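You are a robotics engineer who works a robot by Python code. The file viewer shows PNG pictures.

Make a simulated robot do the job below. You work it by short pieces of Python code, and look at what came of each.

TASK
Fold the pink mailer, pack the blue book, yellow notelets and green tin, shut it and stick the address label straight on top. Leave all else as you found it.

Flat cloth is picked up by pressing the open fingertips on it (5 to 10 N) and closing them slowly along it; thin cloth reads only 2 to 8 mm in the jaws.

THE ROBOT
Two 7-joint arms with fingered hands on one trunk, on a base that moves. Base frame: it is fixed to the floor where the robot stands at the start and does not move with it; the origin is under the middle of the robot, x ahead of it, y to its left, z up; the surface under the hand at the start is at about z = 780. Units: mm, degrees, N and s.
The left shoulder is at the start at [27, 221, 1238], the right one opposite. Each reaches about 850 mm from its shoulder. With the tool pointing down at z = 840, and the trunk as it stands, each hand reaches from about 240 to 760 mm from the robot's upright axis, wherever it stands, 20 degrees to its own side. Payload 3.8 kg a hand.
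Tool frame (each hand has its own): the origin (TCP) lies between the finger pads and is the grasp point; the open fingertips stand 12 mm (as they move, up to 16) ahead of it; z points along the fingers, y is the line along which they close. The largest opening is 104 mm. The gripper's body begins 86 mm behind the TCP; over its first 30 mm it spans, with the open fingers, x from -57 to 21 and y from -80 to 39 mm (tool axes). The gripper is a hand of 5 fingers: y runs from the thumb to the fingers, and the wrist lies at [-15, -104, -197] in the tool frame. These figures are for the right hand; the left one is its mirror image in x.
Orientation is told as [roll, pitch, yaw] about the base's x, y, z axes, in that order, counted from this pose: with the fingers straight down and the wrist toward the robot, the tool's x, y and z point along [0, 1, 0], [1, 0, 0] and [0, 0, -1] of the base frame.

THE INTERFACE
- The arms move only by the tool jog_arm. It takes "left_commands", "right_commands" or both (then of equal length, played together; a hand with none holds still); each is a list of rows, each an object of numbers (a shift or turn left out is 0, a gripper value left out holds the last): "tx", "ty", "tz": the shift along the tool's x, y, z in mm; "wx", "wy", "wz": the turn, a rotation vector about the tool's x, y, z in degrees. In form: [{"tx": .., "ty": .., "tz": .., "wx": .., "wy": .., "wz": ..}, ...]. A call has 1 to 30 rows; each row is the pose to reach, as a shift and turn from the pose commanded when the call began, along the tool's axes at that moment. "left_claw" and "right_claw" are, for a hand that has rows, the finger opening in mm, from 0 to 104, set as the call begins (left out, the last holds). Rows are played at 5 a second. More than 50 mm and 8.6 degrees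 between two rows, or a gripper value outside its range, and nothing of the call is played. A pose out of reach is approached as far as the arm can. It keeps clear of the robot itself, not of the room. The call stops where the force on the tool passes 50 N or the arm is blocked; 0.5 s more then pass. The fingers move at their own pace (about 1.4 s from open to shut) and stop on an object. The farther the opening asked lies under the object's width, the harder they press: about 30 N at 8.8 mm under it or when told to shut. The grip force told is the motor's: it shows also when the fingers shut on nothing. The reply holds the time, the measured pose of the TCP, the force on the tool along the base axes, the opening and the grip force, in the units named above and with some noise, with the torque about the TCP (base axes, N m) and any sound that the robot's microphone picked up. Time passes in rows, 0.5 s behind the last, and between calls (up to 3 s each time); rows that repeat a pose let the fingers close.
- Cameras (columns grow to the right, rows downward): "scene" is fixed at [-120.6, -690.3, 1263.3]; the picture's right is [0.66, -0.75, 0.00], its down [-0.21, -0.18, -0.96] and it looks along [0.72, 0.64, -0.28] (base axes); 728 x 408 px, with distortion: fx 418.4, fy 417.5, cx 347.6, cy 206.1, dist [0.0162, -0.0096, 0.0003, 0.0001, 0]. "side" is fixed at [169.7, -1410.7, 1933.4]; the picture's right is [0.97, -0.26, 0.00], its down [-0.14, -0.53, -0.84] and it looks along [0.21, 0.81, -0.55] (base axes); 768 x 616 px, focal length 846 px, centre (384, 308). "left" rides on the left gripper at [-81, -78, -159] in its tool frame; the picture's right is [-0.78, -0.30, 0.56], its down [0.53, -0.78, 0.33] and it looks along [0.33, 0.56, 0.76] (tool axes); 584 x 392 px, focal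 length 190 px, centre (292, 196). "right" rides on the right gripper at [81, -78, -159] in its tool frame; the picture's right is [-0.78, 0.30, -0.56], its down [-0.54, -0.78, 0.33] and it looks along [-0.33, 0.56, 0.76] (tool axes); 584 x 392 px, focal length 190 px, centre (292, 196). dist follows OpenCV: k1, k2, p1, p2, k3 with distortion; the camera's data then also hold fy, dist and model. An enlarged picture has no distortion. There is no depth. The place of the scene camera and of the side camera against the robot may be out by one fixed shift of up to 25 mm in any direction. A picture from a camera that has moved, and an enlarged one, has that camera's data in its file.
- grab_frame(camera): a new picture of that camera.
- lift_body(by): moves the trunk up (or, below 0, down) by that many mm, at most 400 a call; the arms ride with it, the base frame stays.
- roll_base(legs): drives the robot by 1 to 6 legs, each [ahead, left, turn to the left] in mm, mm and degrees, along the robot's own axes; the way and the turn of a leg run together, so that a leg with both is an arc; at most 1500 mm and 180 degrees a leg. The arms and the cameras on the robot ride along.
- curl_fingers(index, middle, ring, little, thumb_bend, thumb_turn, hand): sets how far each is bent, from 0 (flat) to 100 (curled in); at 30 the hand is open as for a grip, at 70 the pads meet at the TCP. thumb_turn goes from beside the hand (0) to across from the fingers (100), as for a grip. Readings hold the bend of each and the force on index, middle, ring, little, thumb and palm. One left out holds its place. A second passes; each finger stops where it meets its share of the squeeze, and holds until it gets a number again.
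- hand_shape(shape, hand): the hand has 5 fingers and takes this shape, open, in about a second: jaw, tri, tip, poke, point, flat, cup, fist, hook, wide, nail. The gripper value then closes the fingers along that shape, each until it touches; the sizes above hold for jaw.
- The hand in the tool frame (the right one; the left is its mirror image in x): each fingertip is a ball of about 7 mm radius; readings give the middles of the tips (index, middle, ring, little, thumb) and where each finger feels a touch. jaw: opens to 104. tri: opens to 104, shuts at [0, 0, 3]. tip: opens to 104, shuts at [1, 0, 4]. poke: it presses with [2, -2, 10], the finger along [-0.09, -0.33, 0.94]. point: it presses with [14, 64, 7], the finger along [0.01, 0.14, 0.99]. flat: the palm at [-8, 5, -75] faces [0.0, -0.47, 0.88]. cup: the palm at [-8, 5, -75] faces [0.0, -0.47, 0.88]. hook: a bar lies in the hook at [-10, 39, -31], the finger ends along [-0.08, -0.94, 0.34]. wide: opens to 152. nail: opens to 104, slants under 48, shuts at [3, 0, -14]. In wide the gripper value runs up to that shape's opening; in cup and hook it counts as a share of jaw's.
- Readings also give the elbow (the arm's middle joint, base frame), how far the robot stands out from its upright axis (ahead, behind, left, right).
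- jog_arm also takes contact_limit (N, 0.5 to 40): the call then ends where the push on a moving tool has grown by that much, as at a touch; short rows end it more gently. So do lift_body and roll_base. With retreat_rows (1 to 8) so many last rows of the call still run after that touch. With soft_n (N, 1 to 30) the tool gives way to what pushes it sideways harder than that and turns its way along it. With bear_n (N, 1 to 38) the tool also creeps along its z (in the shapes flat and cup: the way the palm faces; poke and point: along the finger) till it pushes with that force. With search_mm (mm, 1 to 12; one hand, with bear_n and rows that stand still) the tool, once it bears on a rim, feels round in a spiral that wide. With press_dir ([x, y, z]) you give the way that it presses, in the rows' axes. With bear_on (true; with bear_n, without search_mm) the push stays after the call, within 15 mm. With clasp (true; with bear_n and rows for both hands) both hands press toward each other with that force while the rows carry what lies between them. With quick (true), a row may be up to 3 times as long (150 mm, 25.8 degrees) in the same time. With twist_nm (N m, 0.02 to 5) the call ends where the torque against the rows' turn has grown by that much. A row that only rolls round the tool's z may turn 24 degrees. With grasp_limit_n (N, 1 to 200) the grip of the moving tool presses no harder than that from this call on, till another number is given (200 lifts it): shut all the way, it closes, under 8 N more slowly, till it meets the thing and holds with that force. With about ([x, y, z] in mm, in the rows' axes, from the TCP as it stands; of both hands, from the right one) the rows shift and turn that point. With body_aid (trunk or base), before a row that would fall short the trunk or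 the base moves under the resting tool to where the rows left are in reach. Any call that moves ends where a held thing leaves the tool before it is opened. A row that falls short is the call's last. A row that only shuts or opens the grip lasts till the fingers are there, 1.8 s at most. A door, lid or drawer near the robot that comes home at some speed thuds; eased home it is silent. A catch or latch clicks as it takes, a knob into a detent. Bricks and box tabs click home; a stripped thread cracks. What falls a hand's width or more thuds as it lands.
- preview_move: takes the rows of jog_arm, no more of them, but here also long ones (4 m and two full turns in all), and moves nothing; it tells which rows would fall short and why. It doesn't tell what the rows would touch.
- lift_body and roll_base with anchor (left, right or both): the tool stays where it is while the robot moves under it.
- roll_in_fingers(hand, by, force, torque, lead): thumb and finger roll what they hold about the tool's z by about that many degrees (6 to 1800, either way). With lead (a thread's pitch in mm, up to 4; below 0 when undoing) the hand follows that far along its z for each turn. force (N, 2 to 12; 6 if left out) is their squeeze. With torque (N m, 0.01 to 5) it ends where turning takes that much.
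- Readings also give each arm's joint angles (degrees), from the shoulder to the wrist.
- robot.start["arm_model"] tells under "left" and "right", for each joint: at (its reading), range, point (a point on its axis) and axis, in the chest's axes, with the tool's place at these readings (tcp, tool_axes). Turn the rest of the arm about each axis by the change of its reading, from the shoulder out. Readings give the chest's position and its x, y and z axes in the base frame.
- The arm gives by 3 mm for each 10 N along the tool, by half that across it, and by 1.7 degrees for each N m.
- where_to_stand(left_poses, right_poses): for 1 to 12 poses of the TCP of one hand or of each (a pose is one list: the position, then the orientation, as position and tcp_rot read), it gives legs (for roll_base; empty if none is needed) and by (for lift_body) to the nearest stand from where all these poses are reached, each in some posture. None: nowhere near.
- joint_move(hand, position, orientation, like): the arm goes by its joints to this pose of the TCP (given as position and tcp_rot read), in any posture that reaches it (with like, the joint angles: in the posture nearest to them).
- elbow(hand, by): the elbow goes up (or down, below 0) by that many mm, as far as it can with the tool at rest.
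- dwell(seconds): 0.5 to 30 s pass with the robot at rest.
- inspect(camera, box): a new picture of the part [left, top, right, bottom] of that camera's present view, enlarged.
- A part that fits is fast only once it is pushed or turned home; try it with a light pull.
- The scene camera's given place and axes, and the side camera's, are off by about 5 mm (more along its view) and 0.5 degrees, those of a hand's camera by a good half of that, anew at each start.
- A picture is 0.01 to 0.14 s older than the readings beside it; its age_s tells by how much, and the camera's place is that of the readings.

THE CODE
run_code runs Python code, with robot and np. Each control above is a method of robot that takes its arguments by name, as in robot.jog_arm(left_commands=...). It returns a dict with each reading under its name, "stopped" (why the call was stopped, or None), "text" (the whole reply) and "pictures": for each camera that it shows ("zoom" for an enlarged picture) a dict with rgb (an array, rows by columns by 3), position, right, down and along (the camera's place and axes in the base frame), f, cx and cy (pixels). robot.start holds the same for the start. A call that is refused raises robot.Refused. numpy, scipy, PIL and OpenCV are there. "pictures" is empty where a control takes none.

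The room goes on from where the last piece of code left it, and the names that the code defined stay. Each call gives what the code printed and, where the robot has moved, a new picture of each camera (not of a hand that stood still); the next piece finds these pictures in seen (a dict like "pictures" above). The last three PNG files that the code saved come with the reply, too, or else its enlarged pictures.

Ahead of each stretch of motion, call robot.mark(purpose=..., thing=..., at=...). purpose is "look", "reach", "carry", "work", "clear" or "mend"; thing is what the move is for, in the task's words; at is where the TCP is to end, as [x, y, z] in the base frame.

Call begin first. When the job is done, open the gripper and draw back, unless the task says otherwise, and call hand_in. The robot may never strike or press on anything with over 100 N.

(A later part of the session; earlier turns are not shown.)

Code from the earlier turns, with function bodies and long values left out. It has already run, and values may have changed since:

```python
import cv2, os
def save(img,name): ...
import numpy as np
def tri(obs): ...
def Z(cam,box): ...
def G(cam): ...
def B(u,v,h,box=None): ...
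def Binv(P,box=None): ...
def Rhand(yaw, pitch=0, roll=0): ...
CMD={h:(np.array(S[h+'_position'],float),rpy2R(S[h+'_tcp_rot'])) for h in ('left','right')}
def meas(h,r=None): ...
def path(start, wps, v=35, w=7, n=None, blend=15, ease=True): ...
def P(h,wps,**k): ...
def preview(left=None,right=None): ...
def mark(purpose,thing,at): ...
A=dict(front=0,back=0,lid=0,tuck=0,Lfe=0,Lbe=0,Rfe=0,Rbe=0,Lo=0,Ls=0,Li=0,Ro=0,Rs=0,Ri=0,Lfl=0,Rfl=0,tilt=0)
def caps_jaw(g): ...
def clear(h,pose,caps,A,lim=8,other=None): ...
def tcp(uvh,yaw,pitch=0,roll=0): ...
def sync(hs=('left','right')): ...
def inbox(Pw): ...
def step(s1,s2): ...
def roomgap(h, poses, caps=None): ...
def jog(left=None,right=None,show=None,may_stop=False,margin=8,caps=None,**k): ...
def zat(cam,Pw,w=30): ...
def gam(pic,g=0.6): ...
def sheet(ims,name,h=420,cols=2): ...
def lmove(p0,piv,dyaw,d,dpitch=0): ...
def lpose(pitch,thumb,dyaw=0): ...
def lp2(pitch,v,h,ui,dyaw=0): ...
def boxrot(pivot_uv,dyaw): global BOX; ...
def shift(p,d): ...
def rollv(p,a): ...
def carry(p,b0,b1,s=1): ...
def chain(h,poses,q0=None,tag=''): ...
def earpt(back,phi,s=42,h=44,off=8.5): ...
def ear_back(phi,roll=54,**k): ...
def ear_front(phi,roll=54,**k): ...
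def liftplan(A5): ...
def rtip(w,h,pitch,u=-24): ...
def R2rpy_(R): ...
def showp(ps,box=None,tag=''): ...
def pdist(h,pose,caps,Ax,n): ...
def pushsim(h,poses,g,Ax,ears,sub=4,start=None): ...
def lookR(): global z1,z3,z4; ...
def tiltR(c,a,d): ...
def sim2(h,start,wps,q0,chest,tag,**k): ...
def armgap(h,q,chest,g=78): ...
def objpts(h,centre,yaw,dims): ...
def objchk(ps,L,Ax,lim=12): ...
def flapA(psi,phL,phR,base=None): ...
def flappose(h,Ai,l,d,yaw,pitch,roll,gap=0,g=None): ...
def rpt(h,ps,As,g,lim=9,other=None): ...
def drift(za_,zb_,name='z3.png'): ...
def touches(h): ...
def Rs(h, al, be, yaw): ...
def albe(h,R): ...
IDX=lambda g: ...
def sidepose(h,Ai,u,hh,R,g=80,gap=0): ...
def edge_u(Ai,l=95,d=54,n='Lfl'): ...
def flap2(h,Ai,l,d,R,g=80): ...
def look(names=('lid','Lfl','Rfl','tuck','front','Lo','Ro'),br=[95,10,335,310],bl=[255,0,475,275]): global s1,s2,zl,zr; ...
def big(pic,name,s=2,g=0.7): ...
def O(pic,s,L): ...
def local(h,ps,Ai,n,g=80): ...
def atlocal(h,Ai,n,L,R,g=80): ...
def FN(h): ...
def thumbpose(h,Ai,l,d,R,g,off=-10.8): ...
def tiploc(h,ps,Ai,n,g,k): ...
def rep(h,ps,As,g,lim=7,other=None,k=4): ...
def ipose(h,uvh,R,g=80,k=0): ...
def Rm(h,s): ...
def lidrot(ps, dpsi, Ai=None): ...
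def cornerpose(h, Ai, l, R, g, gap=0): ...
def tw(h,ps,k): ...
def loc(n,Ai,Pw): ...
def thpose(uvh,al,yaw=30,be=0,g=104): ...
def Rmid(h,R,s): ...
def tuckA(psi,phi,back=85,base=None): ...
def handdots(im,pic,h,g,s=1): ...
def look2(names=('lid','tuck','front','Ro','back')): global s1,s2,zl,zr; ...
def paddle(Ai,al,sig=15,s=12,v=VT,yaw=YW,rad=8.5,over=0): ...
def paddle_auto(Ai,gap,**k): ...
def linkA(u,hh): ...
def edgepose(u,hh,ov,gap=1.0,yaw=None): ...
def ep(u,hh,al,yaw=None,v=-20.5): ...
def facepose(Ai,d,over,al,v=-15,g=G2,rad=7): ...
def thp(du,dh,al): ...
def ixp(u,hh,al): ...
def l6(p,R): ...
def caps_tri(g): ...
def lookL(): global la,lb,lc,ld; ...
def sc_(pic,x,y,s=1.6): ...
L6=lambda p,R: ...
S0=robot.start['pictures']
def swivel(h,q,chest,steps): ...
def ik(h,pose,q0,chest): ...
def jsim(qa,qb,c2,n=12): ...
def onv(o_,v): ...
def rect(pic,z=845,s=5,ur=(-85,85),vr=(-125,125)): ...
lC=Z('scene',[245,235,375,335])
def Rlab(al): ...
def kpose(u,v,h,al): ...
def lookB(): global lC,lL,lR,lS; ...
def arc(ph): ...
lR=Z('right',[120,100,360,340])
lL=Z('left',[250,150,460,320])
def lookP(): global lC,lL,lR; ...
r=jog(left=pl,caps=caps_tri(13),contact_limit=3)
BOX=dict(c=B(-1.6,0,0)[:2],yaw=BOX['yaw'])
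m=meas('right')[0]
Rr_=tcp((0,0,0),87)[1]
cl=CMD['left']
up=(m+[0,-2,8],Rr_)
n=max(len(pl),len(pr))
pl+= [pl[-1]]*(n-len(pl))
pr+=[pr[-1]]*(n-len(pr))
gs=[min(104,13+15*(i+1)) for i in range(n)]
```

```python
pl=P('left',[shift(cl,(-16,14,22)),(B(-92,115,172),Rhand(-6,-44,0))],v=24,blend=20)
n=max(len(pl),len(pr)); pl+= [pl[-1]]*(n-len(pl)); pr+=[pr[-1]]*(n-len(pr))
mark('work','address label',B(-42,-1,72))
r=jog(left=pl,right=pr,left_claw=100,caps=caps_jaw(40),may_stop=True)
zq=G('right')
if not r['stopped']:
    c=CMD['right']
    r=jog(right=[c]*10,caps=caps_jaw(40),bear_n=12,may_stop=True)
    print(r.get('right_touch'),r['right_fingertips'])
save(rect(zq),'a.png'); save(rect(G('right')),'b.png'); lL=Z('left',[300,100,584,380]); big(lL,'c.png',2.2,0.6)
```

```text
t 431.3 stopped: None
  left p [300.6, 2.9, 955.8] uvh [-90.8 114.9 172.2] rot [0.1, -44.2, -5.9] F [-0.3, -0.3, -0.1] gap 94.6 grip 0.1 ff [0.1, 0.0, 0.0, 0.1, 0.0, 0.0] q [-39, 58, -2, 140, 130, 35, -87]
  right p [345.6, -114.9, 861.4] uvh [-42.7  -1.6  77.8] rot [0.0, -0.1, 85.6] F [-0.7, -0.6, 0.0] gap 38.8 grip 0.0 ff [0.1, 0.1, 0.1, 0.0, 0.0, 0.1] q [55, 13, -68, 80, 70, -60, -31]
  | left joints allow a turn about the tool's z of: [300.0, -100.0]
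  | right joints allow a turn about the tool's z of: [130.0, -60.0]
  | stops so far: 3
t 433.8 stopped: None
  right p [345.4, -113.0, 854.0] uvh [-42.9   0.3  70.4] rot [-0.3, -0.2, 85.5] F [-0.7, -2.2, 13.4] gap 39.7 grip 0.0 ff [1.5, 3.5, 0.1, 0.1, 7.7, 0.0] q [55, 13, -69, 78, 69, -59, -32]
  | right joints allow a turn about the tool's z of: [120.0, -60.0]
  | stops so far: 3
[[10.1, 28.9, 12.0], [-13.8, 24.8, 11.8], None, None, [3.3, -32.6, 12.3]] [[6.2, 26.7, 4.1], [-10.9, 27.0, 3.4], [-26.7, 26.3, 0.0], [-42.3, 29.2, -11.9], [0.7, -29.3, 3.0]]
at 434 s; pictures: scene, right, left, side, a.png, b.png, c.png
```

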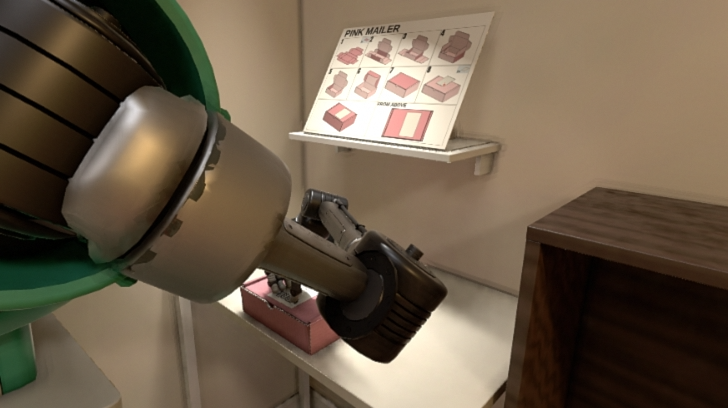

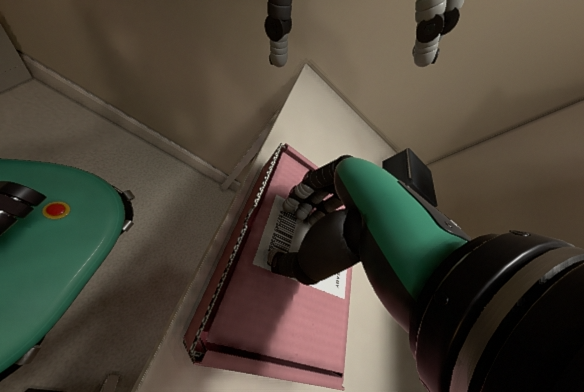

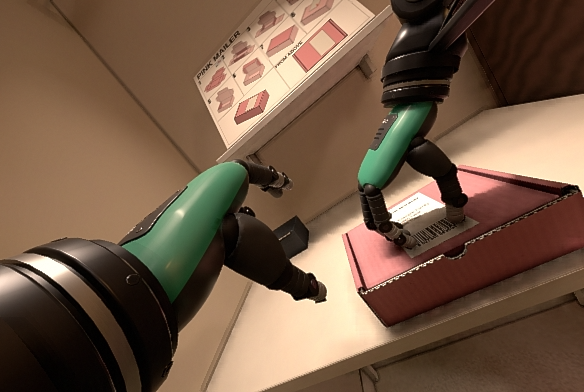

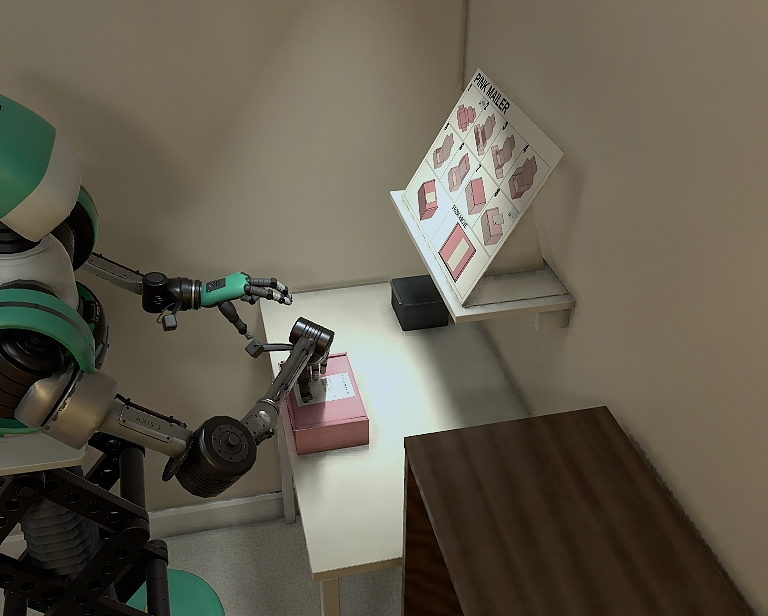

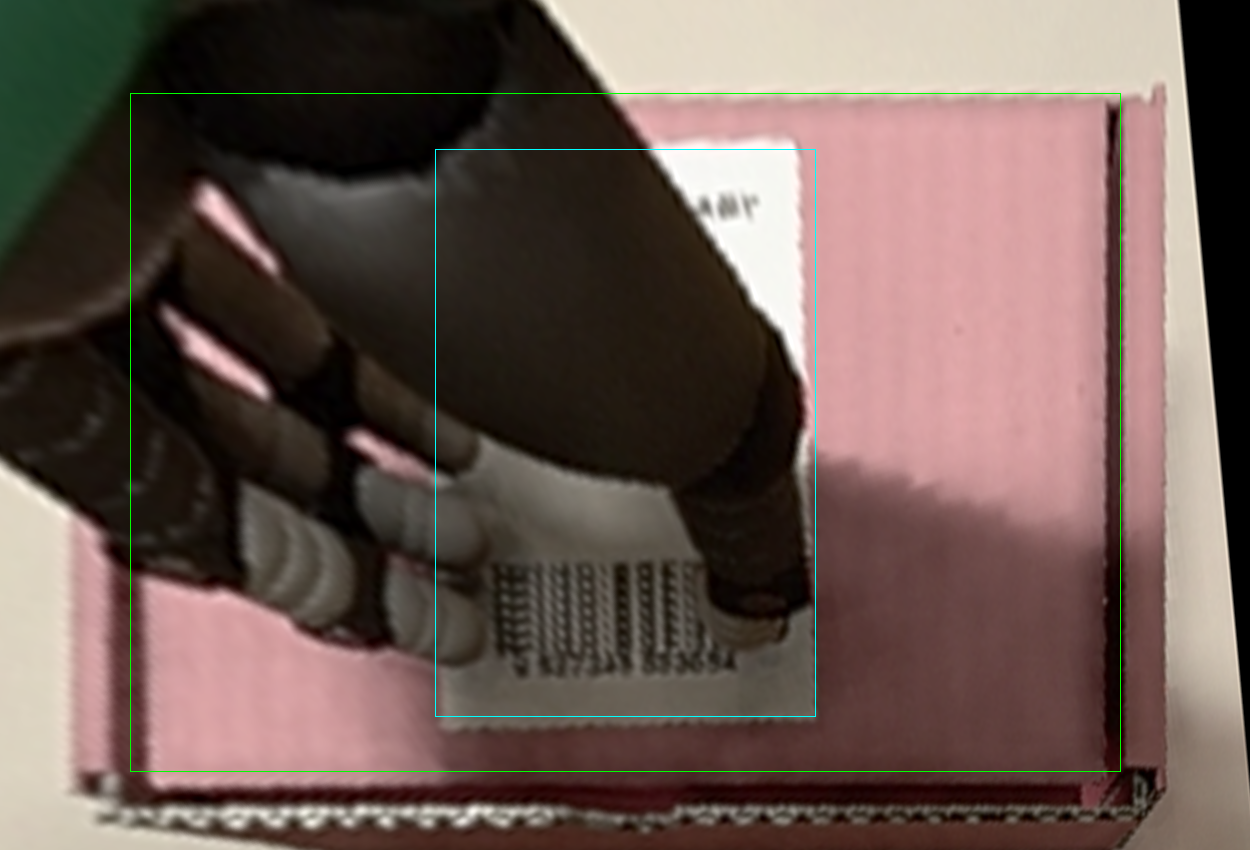

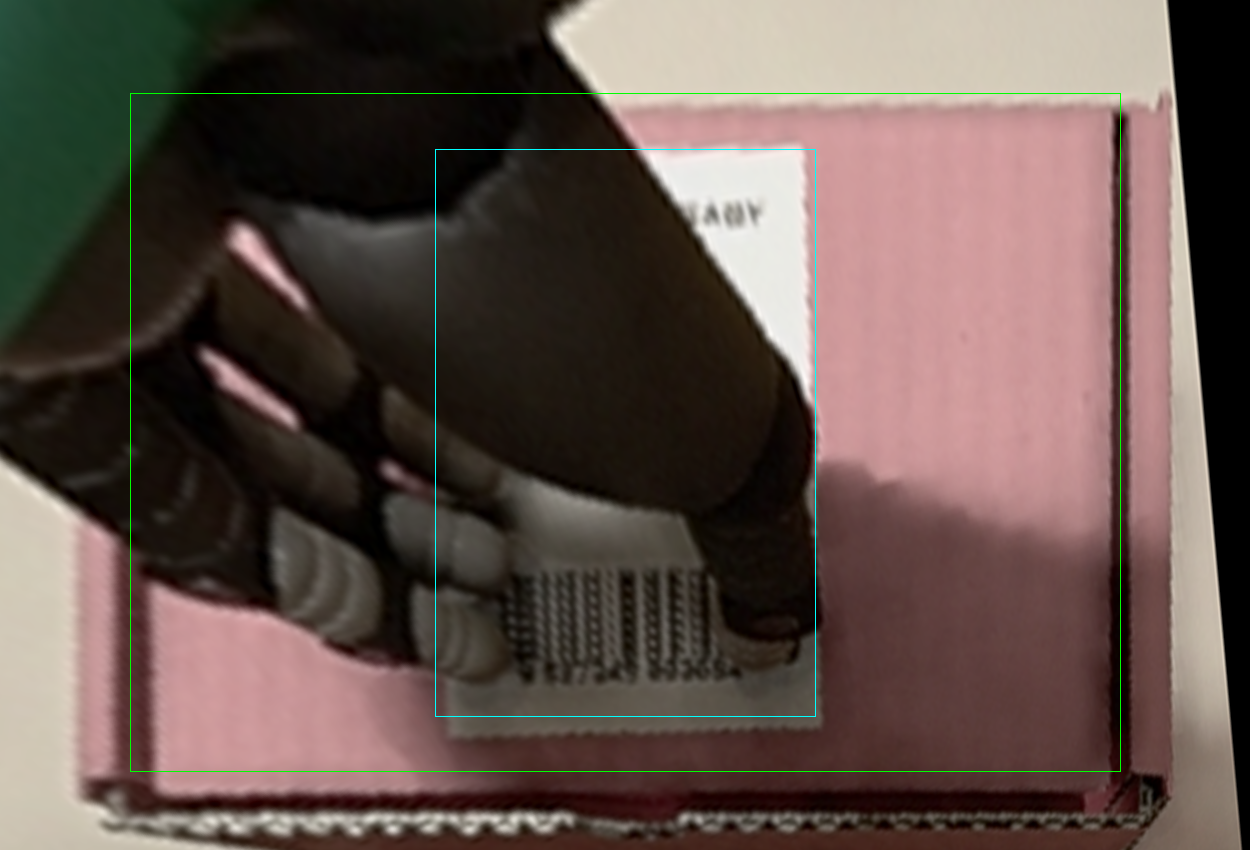

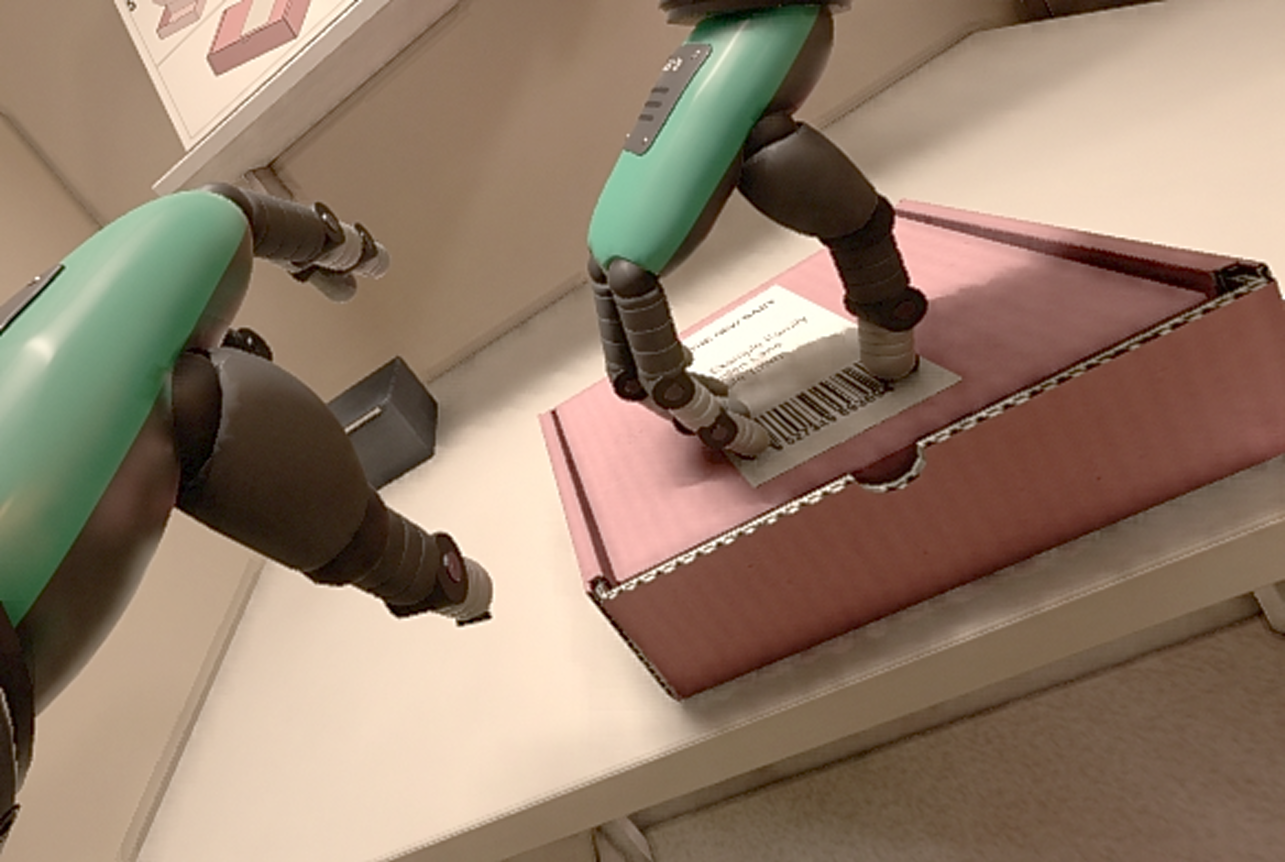

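```python
sync(('right',)); m=meas('right')[0]
up=(m+[0,-1,11],Rr_)
pr=[(m+[0,-0.5,2],Rr_),up]+path(up,[tcp((5,-1,87),87),tcp((35,-1,79),87)],v=18,blend=12)
print(roomgap('right',pr,caps_jaw(40)))
mark('work','address label',B(35,-1,74))
r=jog(right=pr,caps=caps_jaw(40),may_stop=True)
if not r['stopped']:
    c=CMD['right']
    r=jog(right=[c]*10,caps=caps_jaw(40),bear_n=12,may_stop=True)
    print(r.get('right_touch'),r['right_fingertips'])
save(rect(G('right')),'b.png'); lL=Z('left',[300,100,584,380]); big(lL,'c.png',2.2,0.6)
```

```text
{'cab': (179.3, 'forearm', 5), 'shelf': (83.3, 'wmotor', 7), 'wallL': (431.3, 'middle1', 0), 'wallB': (275.1, 'wmotor', 7), 'disp': (243.4, 'little1', 7), 'table': (144.5, 'palm', 0)}
t 435.8 stopped: None
  right p [422.6, -114.9, 862.8] uvh [34.3  0.5 79.2] rot [0.1, -0.1, 85.6] F [-1.1, 0.4, 0.2] gap 39.7 grip 0.1 ff [0.1, 0.0, 0.0, 0.0, 0.0, 0.1] q [61, 3, -64, 54, 77, -61, -48]
  | right joints allow a turn about the tool's z of: [130.0, -20.0]
  | stops so far: 3
t 438.1 stopped: None
  right p [421.6, -115.2, 857.0] uvh [33.3  0.1 73.4] rot [-0.4, -0.2, 85.6] F [-0.7, -0.8, 12.9] gap 39.3 grip 0.0 ff [0.0, 4.9, 0.0, 0.0, 7.3, 0.0] q [60, 2, -64, 53, 76, -61, -48]
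  | right joints allow a turn about the tool's z of: [120.0, -20.0]
  | stops so far: 3
[None, [-13.6, 25.3, 11.9], None, None, [4.0, -32.1, 11.5]] [[6.2, 28.4, 3.6], [-11.6, 27.1, 4.0], [-26.7, 26.3, 0.0], [-42.3, 29.2, -11.9], [0.1, -27.6, 3.3]]
at 438 s; pictures: scene, right, side, b.png, c.png
```

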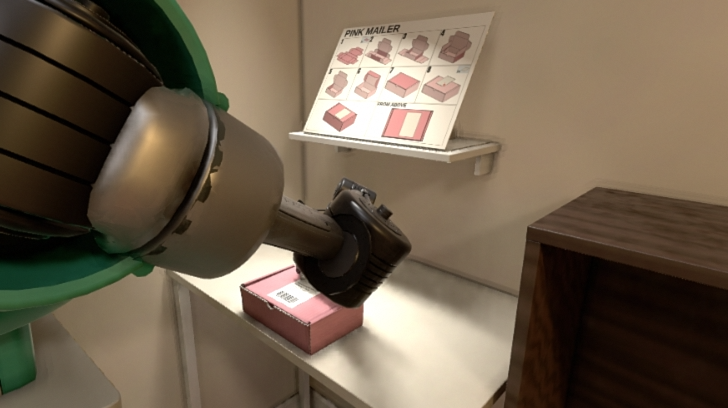

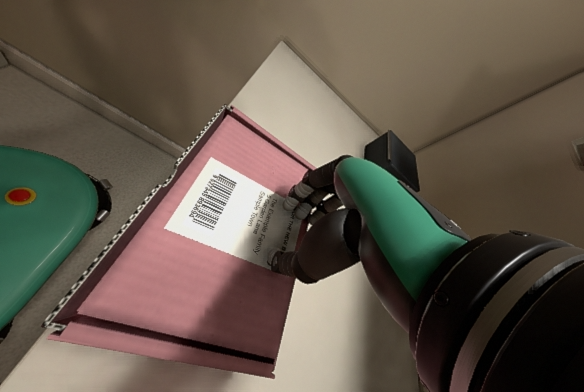

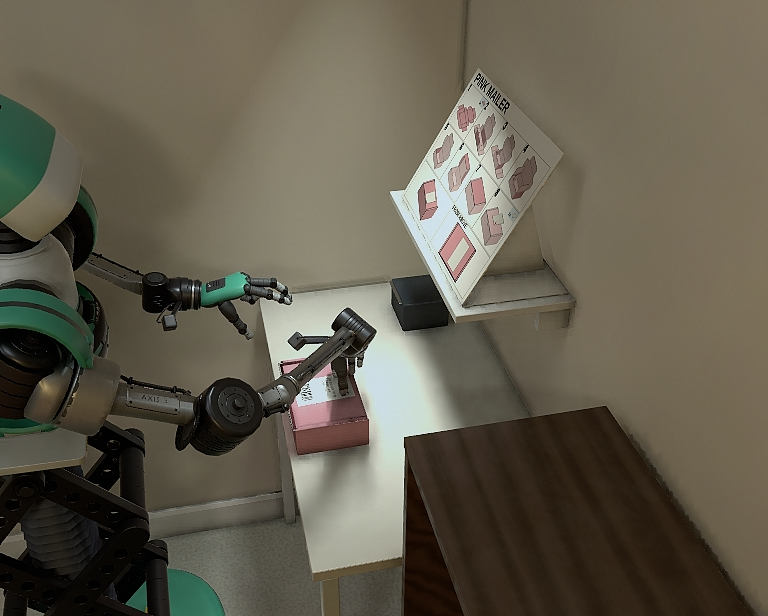

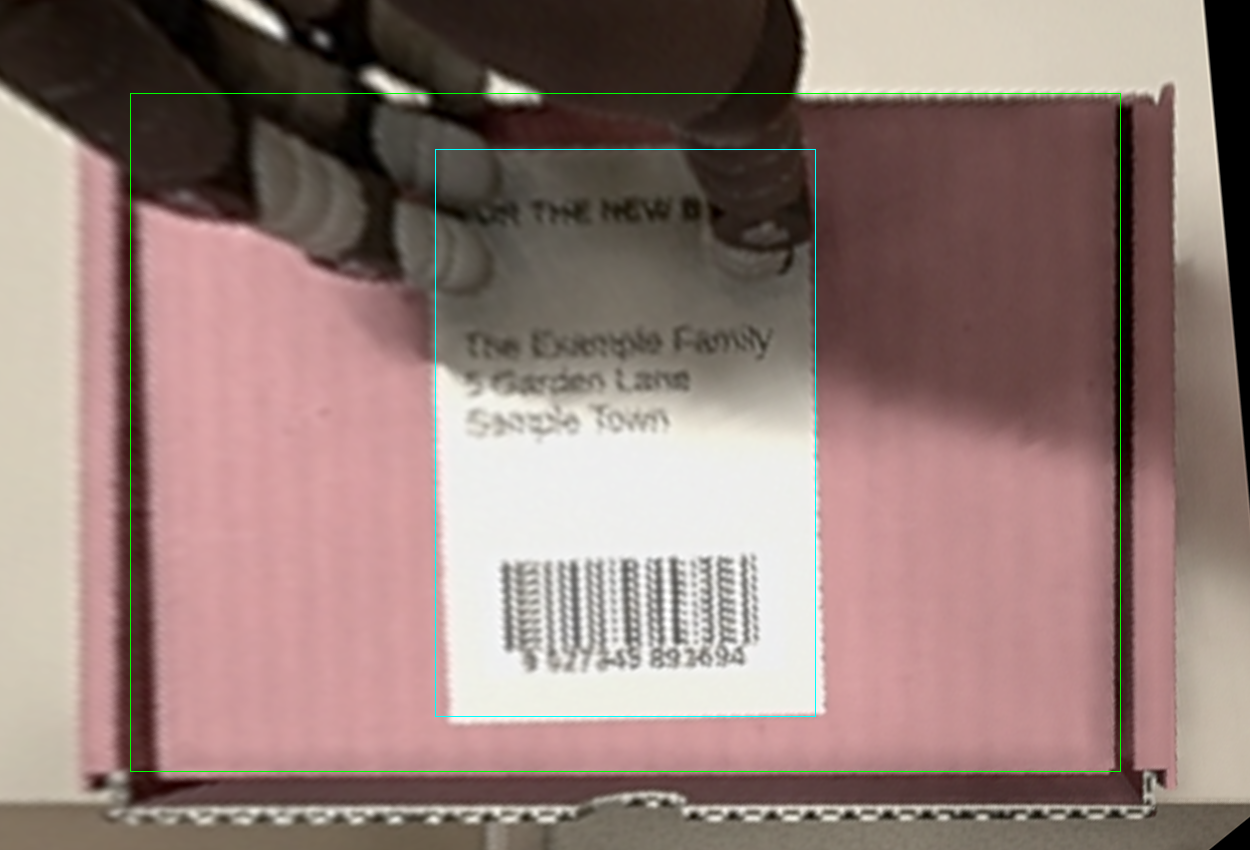

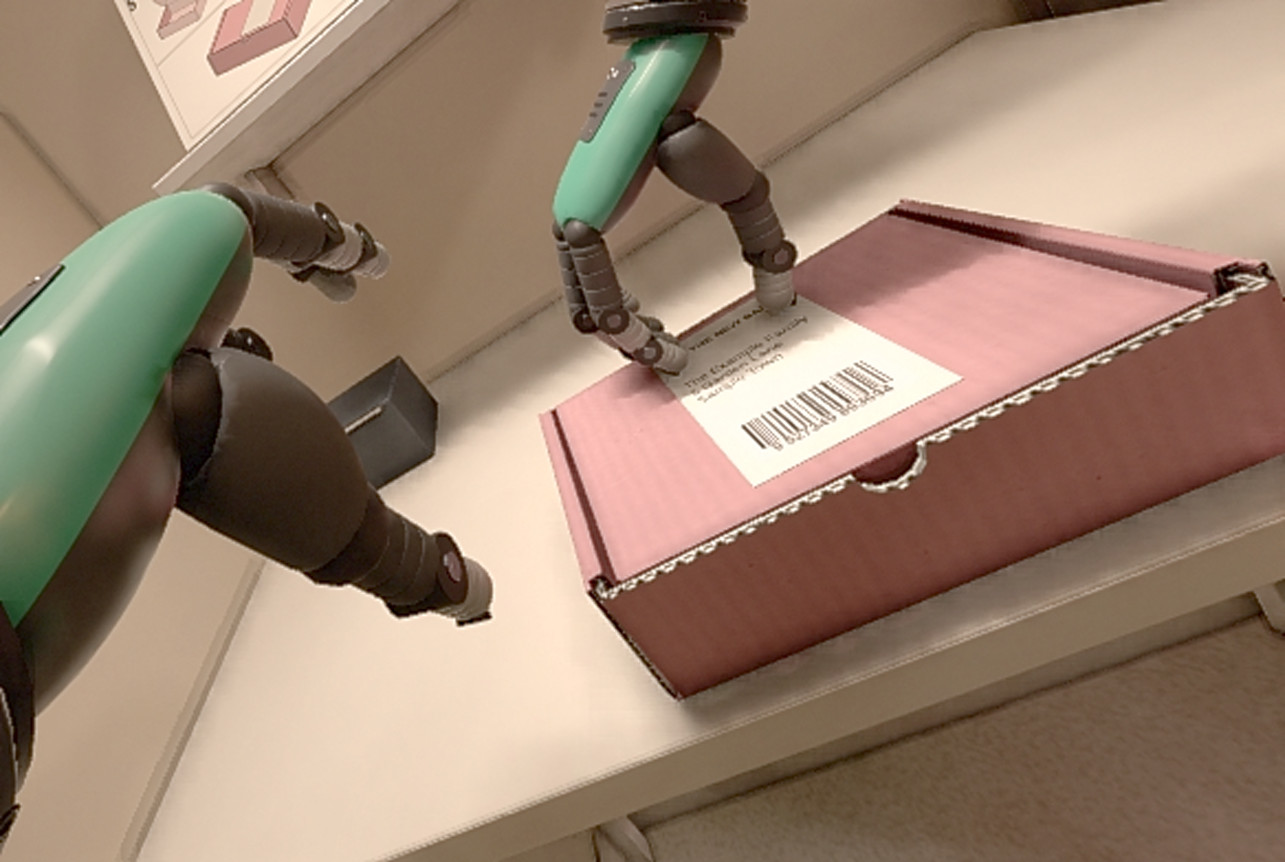

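```python
sync(('right',)); m=meas('right')[0]
up=(m+[0,-1,14],Rr_)
pr=[up]+path(up,[tcp((26,-40,135),80),tcp((-5,-175,170),62)],v=28,blend=30)
print(roomgap('right',pr,caps_jaw(104)))
pv=preview(right=pr); assert 'every row' in pv['text']
mark('clear','pink mailer',pr[-1][0])
r=jog(right=pr,right_claw=100,may_stop=True)
zr=Z('right',[170,40,370,240]); big(zr,'a.png',2.2,0.8); save(rect(zr,z=843),'b.png'); lL=Z('left',[320,130,584,350]); big(lL,'c.png',2.2,0.6)
```

```text
{'cab': (103.5, 'wmotor', 9), 'shelf': (81.2, 'wmotor', 0), 'wallL': (423.9, 'middle1', 0), 'wallB': (276.8, 'wmotor', 0), 'disp': (229.8, 'littletip', 0), 'table': (159.5, 'palm', 0)}
preview: every row is in reach
right fingertips at the last pose, as now bent (base frame): [[387.0, -262.0, 949.0], [401.0, -271.0, 949.0], [415.0, -279.0, 953.0], [431.0, -284.0, 965.0], [365.0, -314.0, 950.0]]
t 440.5 stopped: None
  right p [375.6, -288.6, 952.0] uvh [  -8.  -174.4  168.4] rot [-0.2, -0.3, 60.5] F [-0.6, 0.7, 0.9] gap 95.8 grip 0.0 ff [0.1, 0.0, 0.1, 0.0, 0.1, 0.1] q [53, 42, -55, 106, 68, -65, -9]
  | right joints allow a turn about the tool's z of: [170.0, -160.0]
  | stops so far: 3
at 440 s; pictures: scene, right, side, a.png, b.png, c.png
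```

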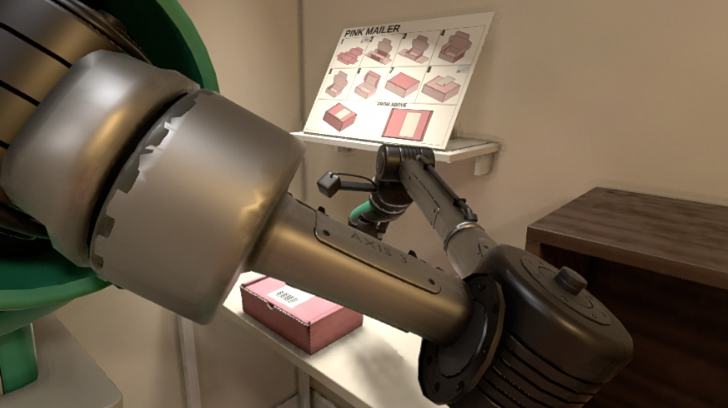

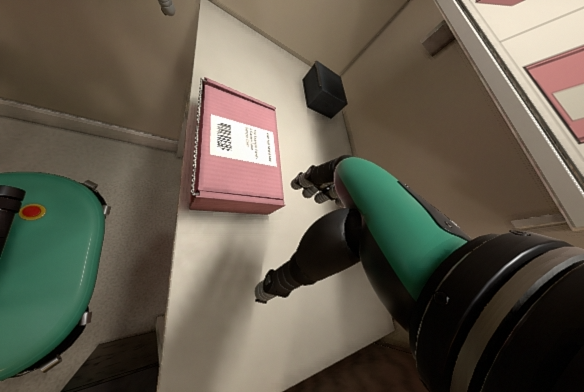

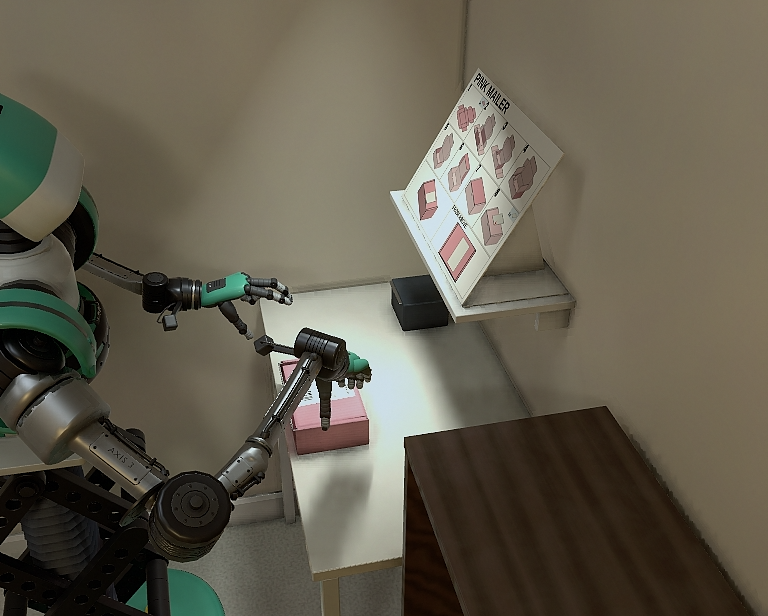

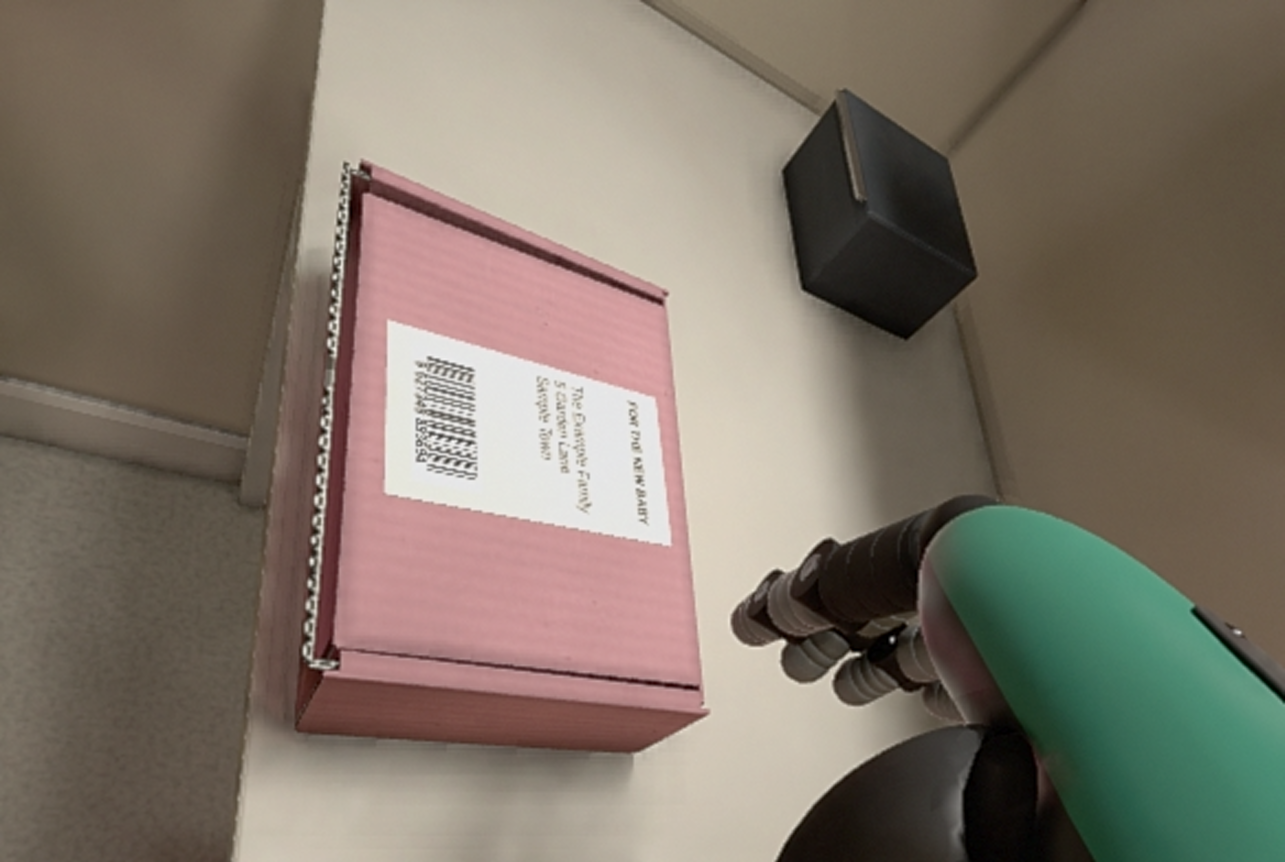

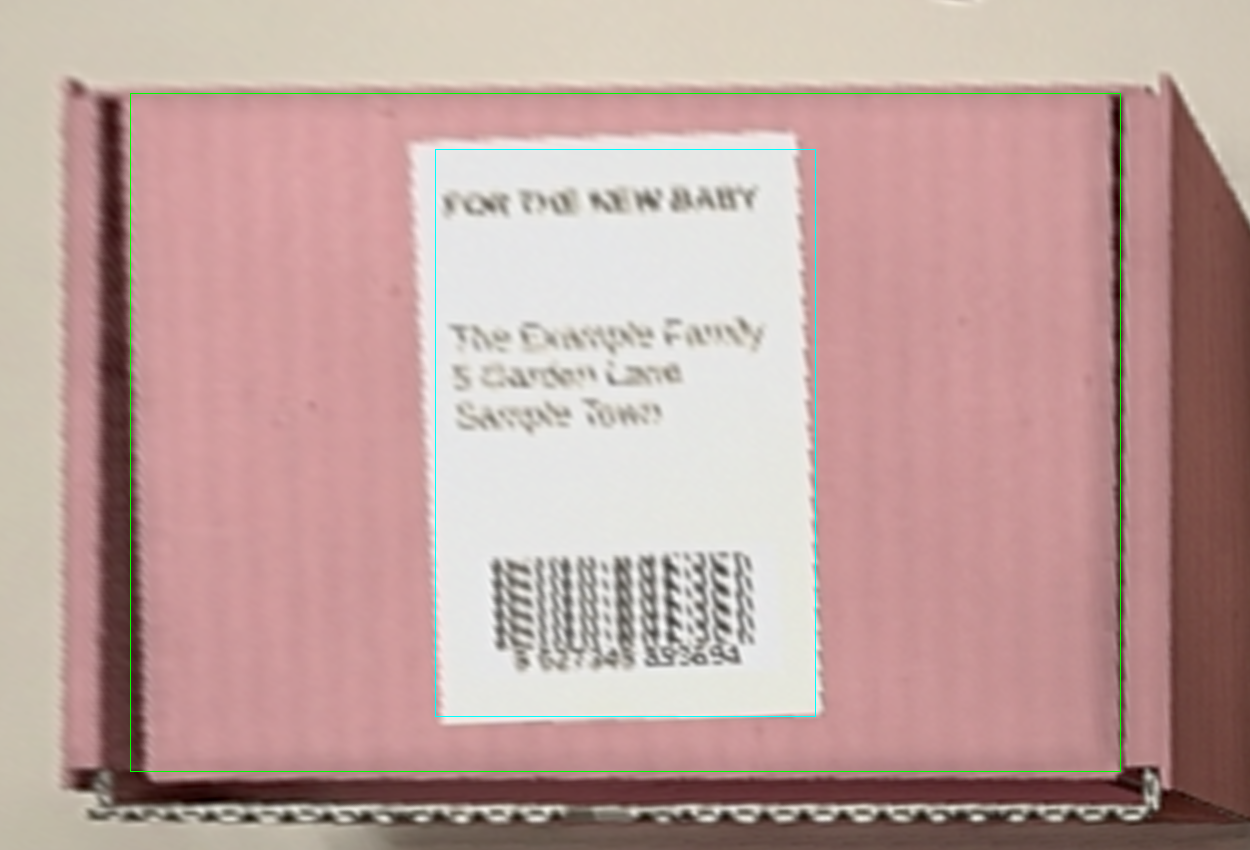

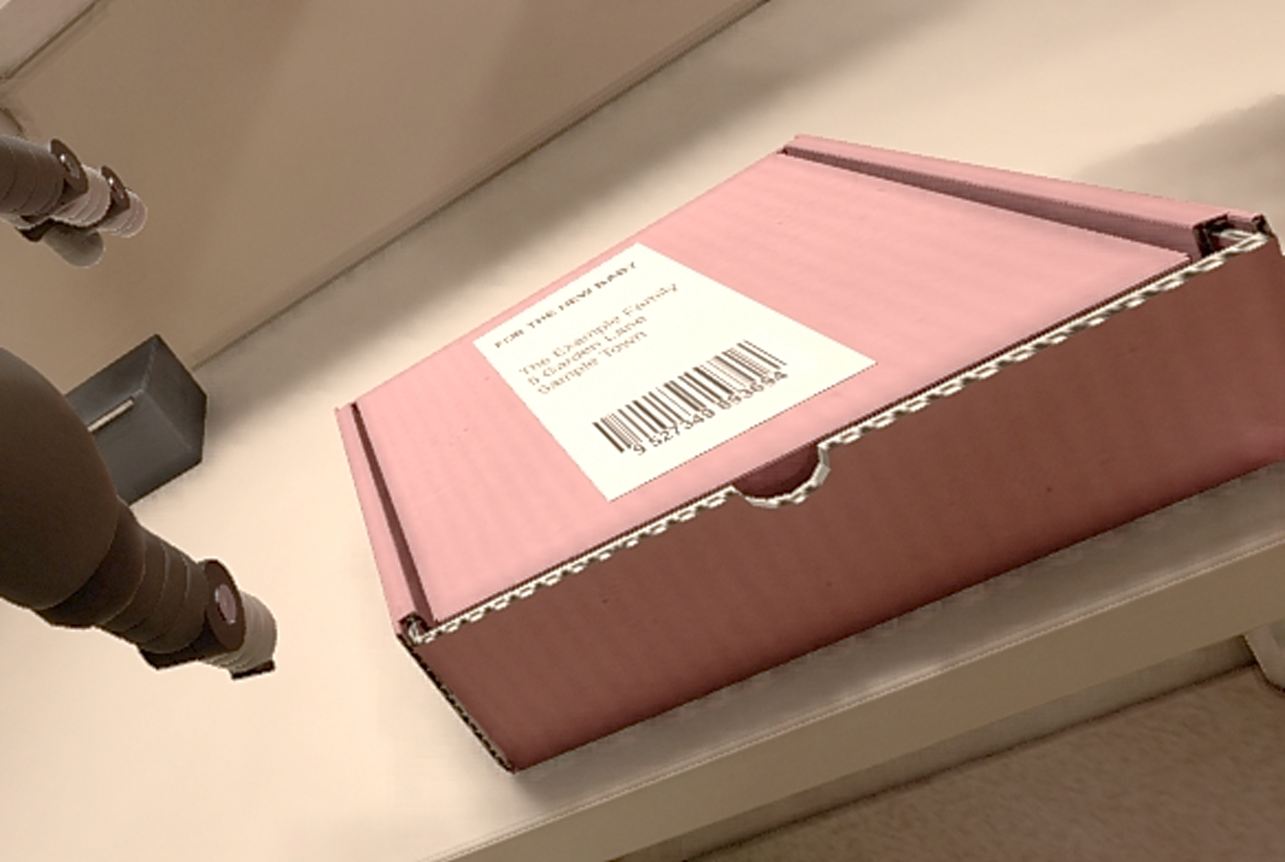

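```python
sd=G('side'); s0=S0['side']['rgb']
a=np.hstack([np.asarray(s0)[50:350,370:590],np.asarray(sd['rgb'])[50:350,370:590]]); save(cv2.resize(gam(dict(rgb=a),0.7)['rgb'],None,fx=3,fy=3,interpolation=cv2.INTER_CUBIC),'a.png')
T=lambda a,b:Binv(tri([sc_(zr,*a,2.2),sc_(lL,*b,2.2)])[0])
lab=[T((388,319),(611,500)),T((385,493),(878,362)),T((671,547),(640,242)),T((656,397),(473,343))]
lid=[T((362,193),(434,620)),T((334,645),(1190,257)),T((701,686),(781,151)),T((666,304),(358,402))]
print(np.round(lab,1)); print(np.round(lid,1))
def yawq(q):
    d=(q[2]-q[1]+q[3]-q[0]); w=(q[0]-q[1]+q[3]-q[2]); return np.degrees(np.arctan2(d[1],d[0])),np.degrees(np.arctan2(-w[0],w[1]))
print('label yaw',np.round(yawq(lab),1),'lid yaw',np.round(yawq(lid),1),'centre off',(np.mean(lab,0)-np.mean(lid,0)).round(1))
```

```text
[[-59.9  36.4  58.9]
 [-57.8 -39.3  58.6]
 [ 55.9 -37.3  62.4]
 [ 54.6  39.8  62. ]]
[[-71.   97.2  57.3]
 [-70.2 -97.8  57. ]
 [ 64.4 -99.3  61.7]
 [ 64.2  97.7  61.4]]
label yaw [1.3 1.3] lid yaw [-0.2  0.2] centre off [1.3 0.5 1.1]
at 440 s; pictures: a.png
```

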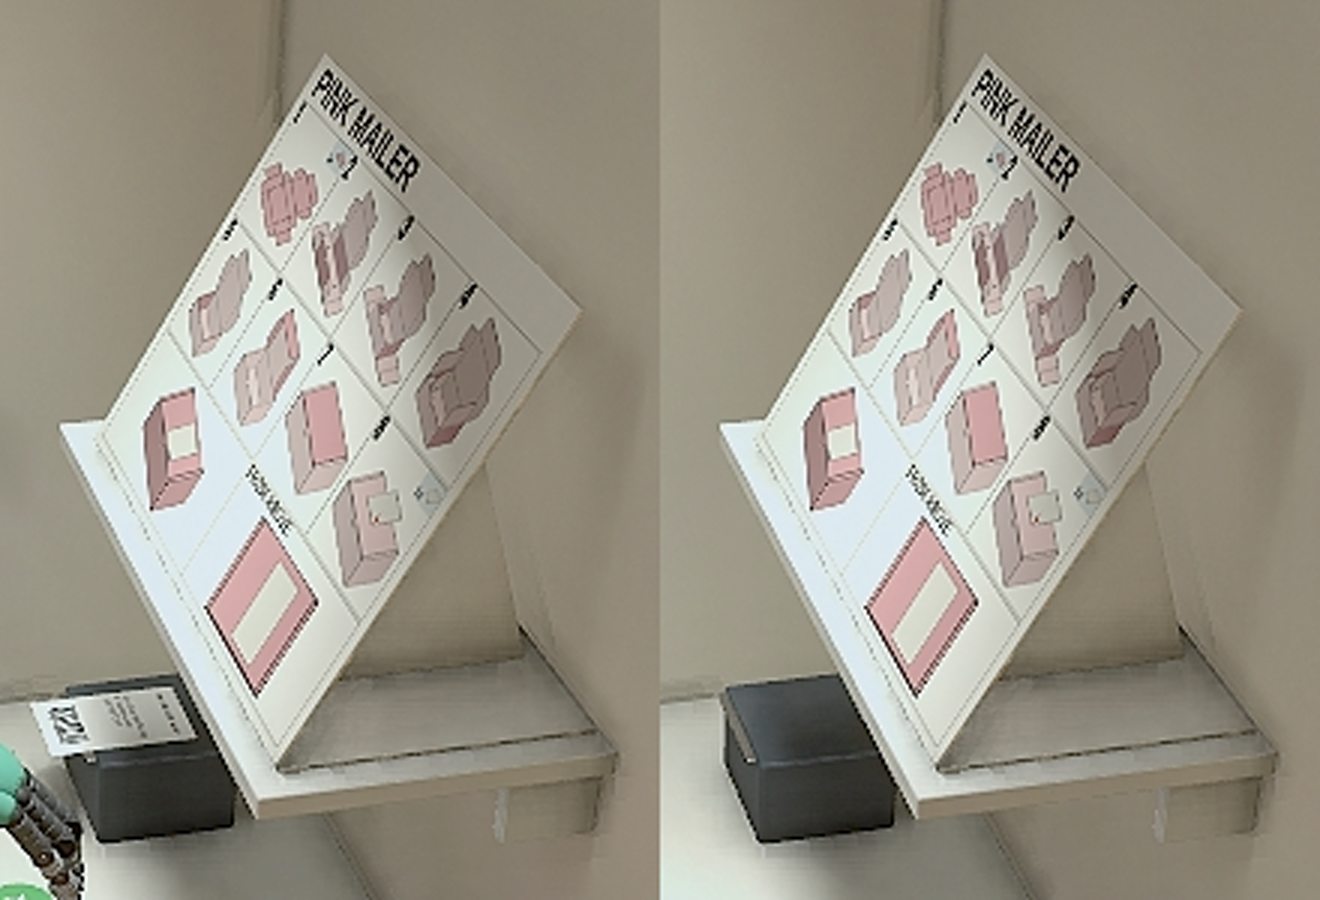

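Request:
hand_in()

```text
Handed in.
```

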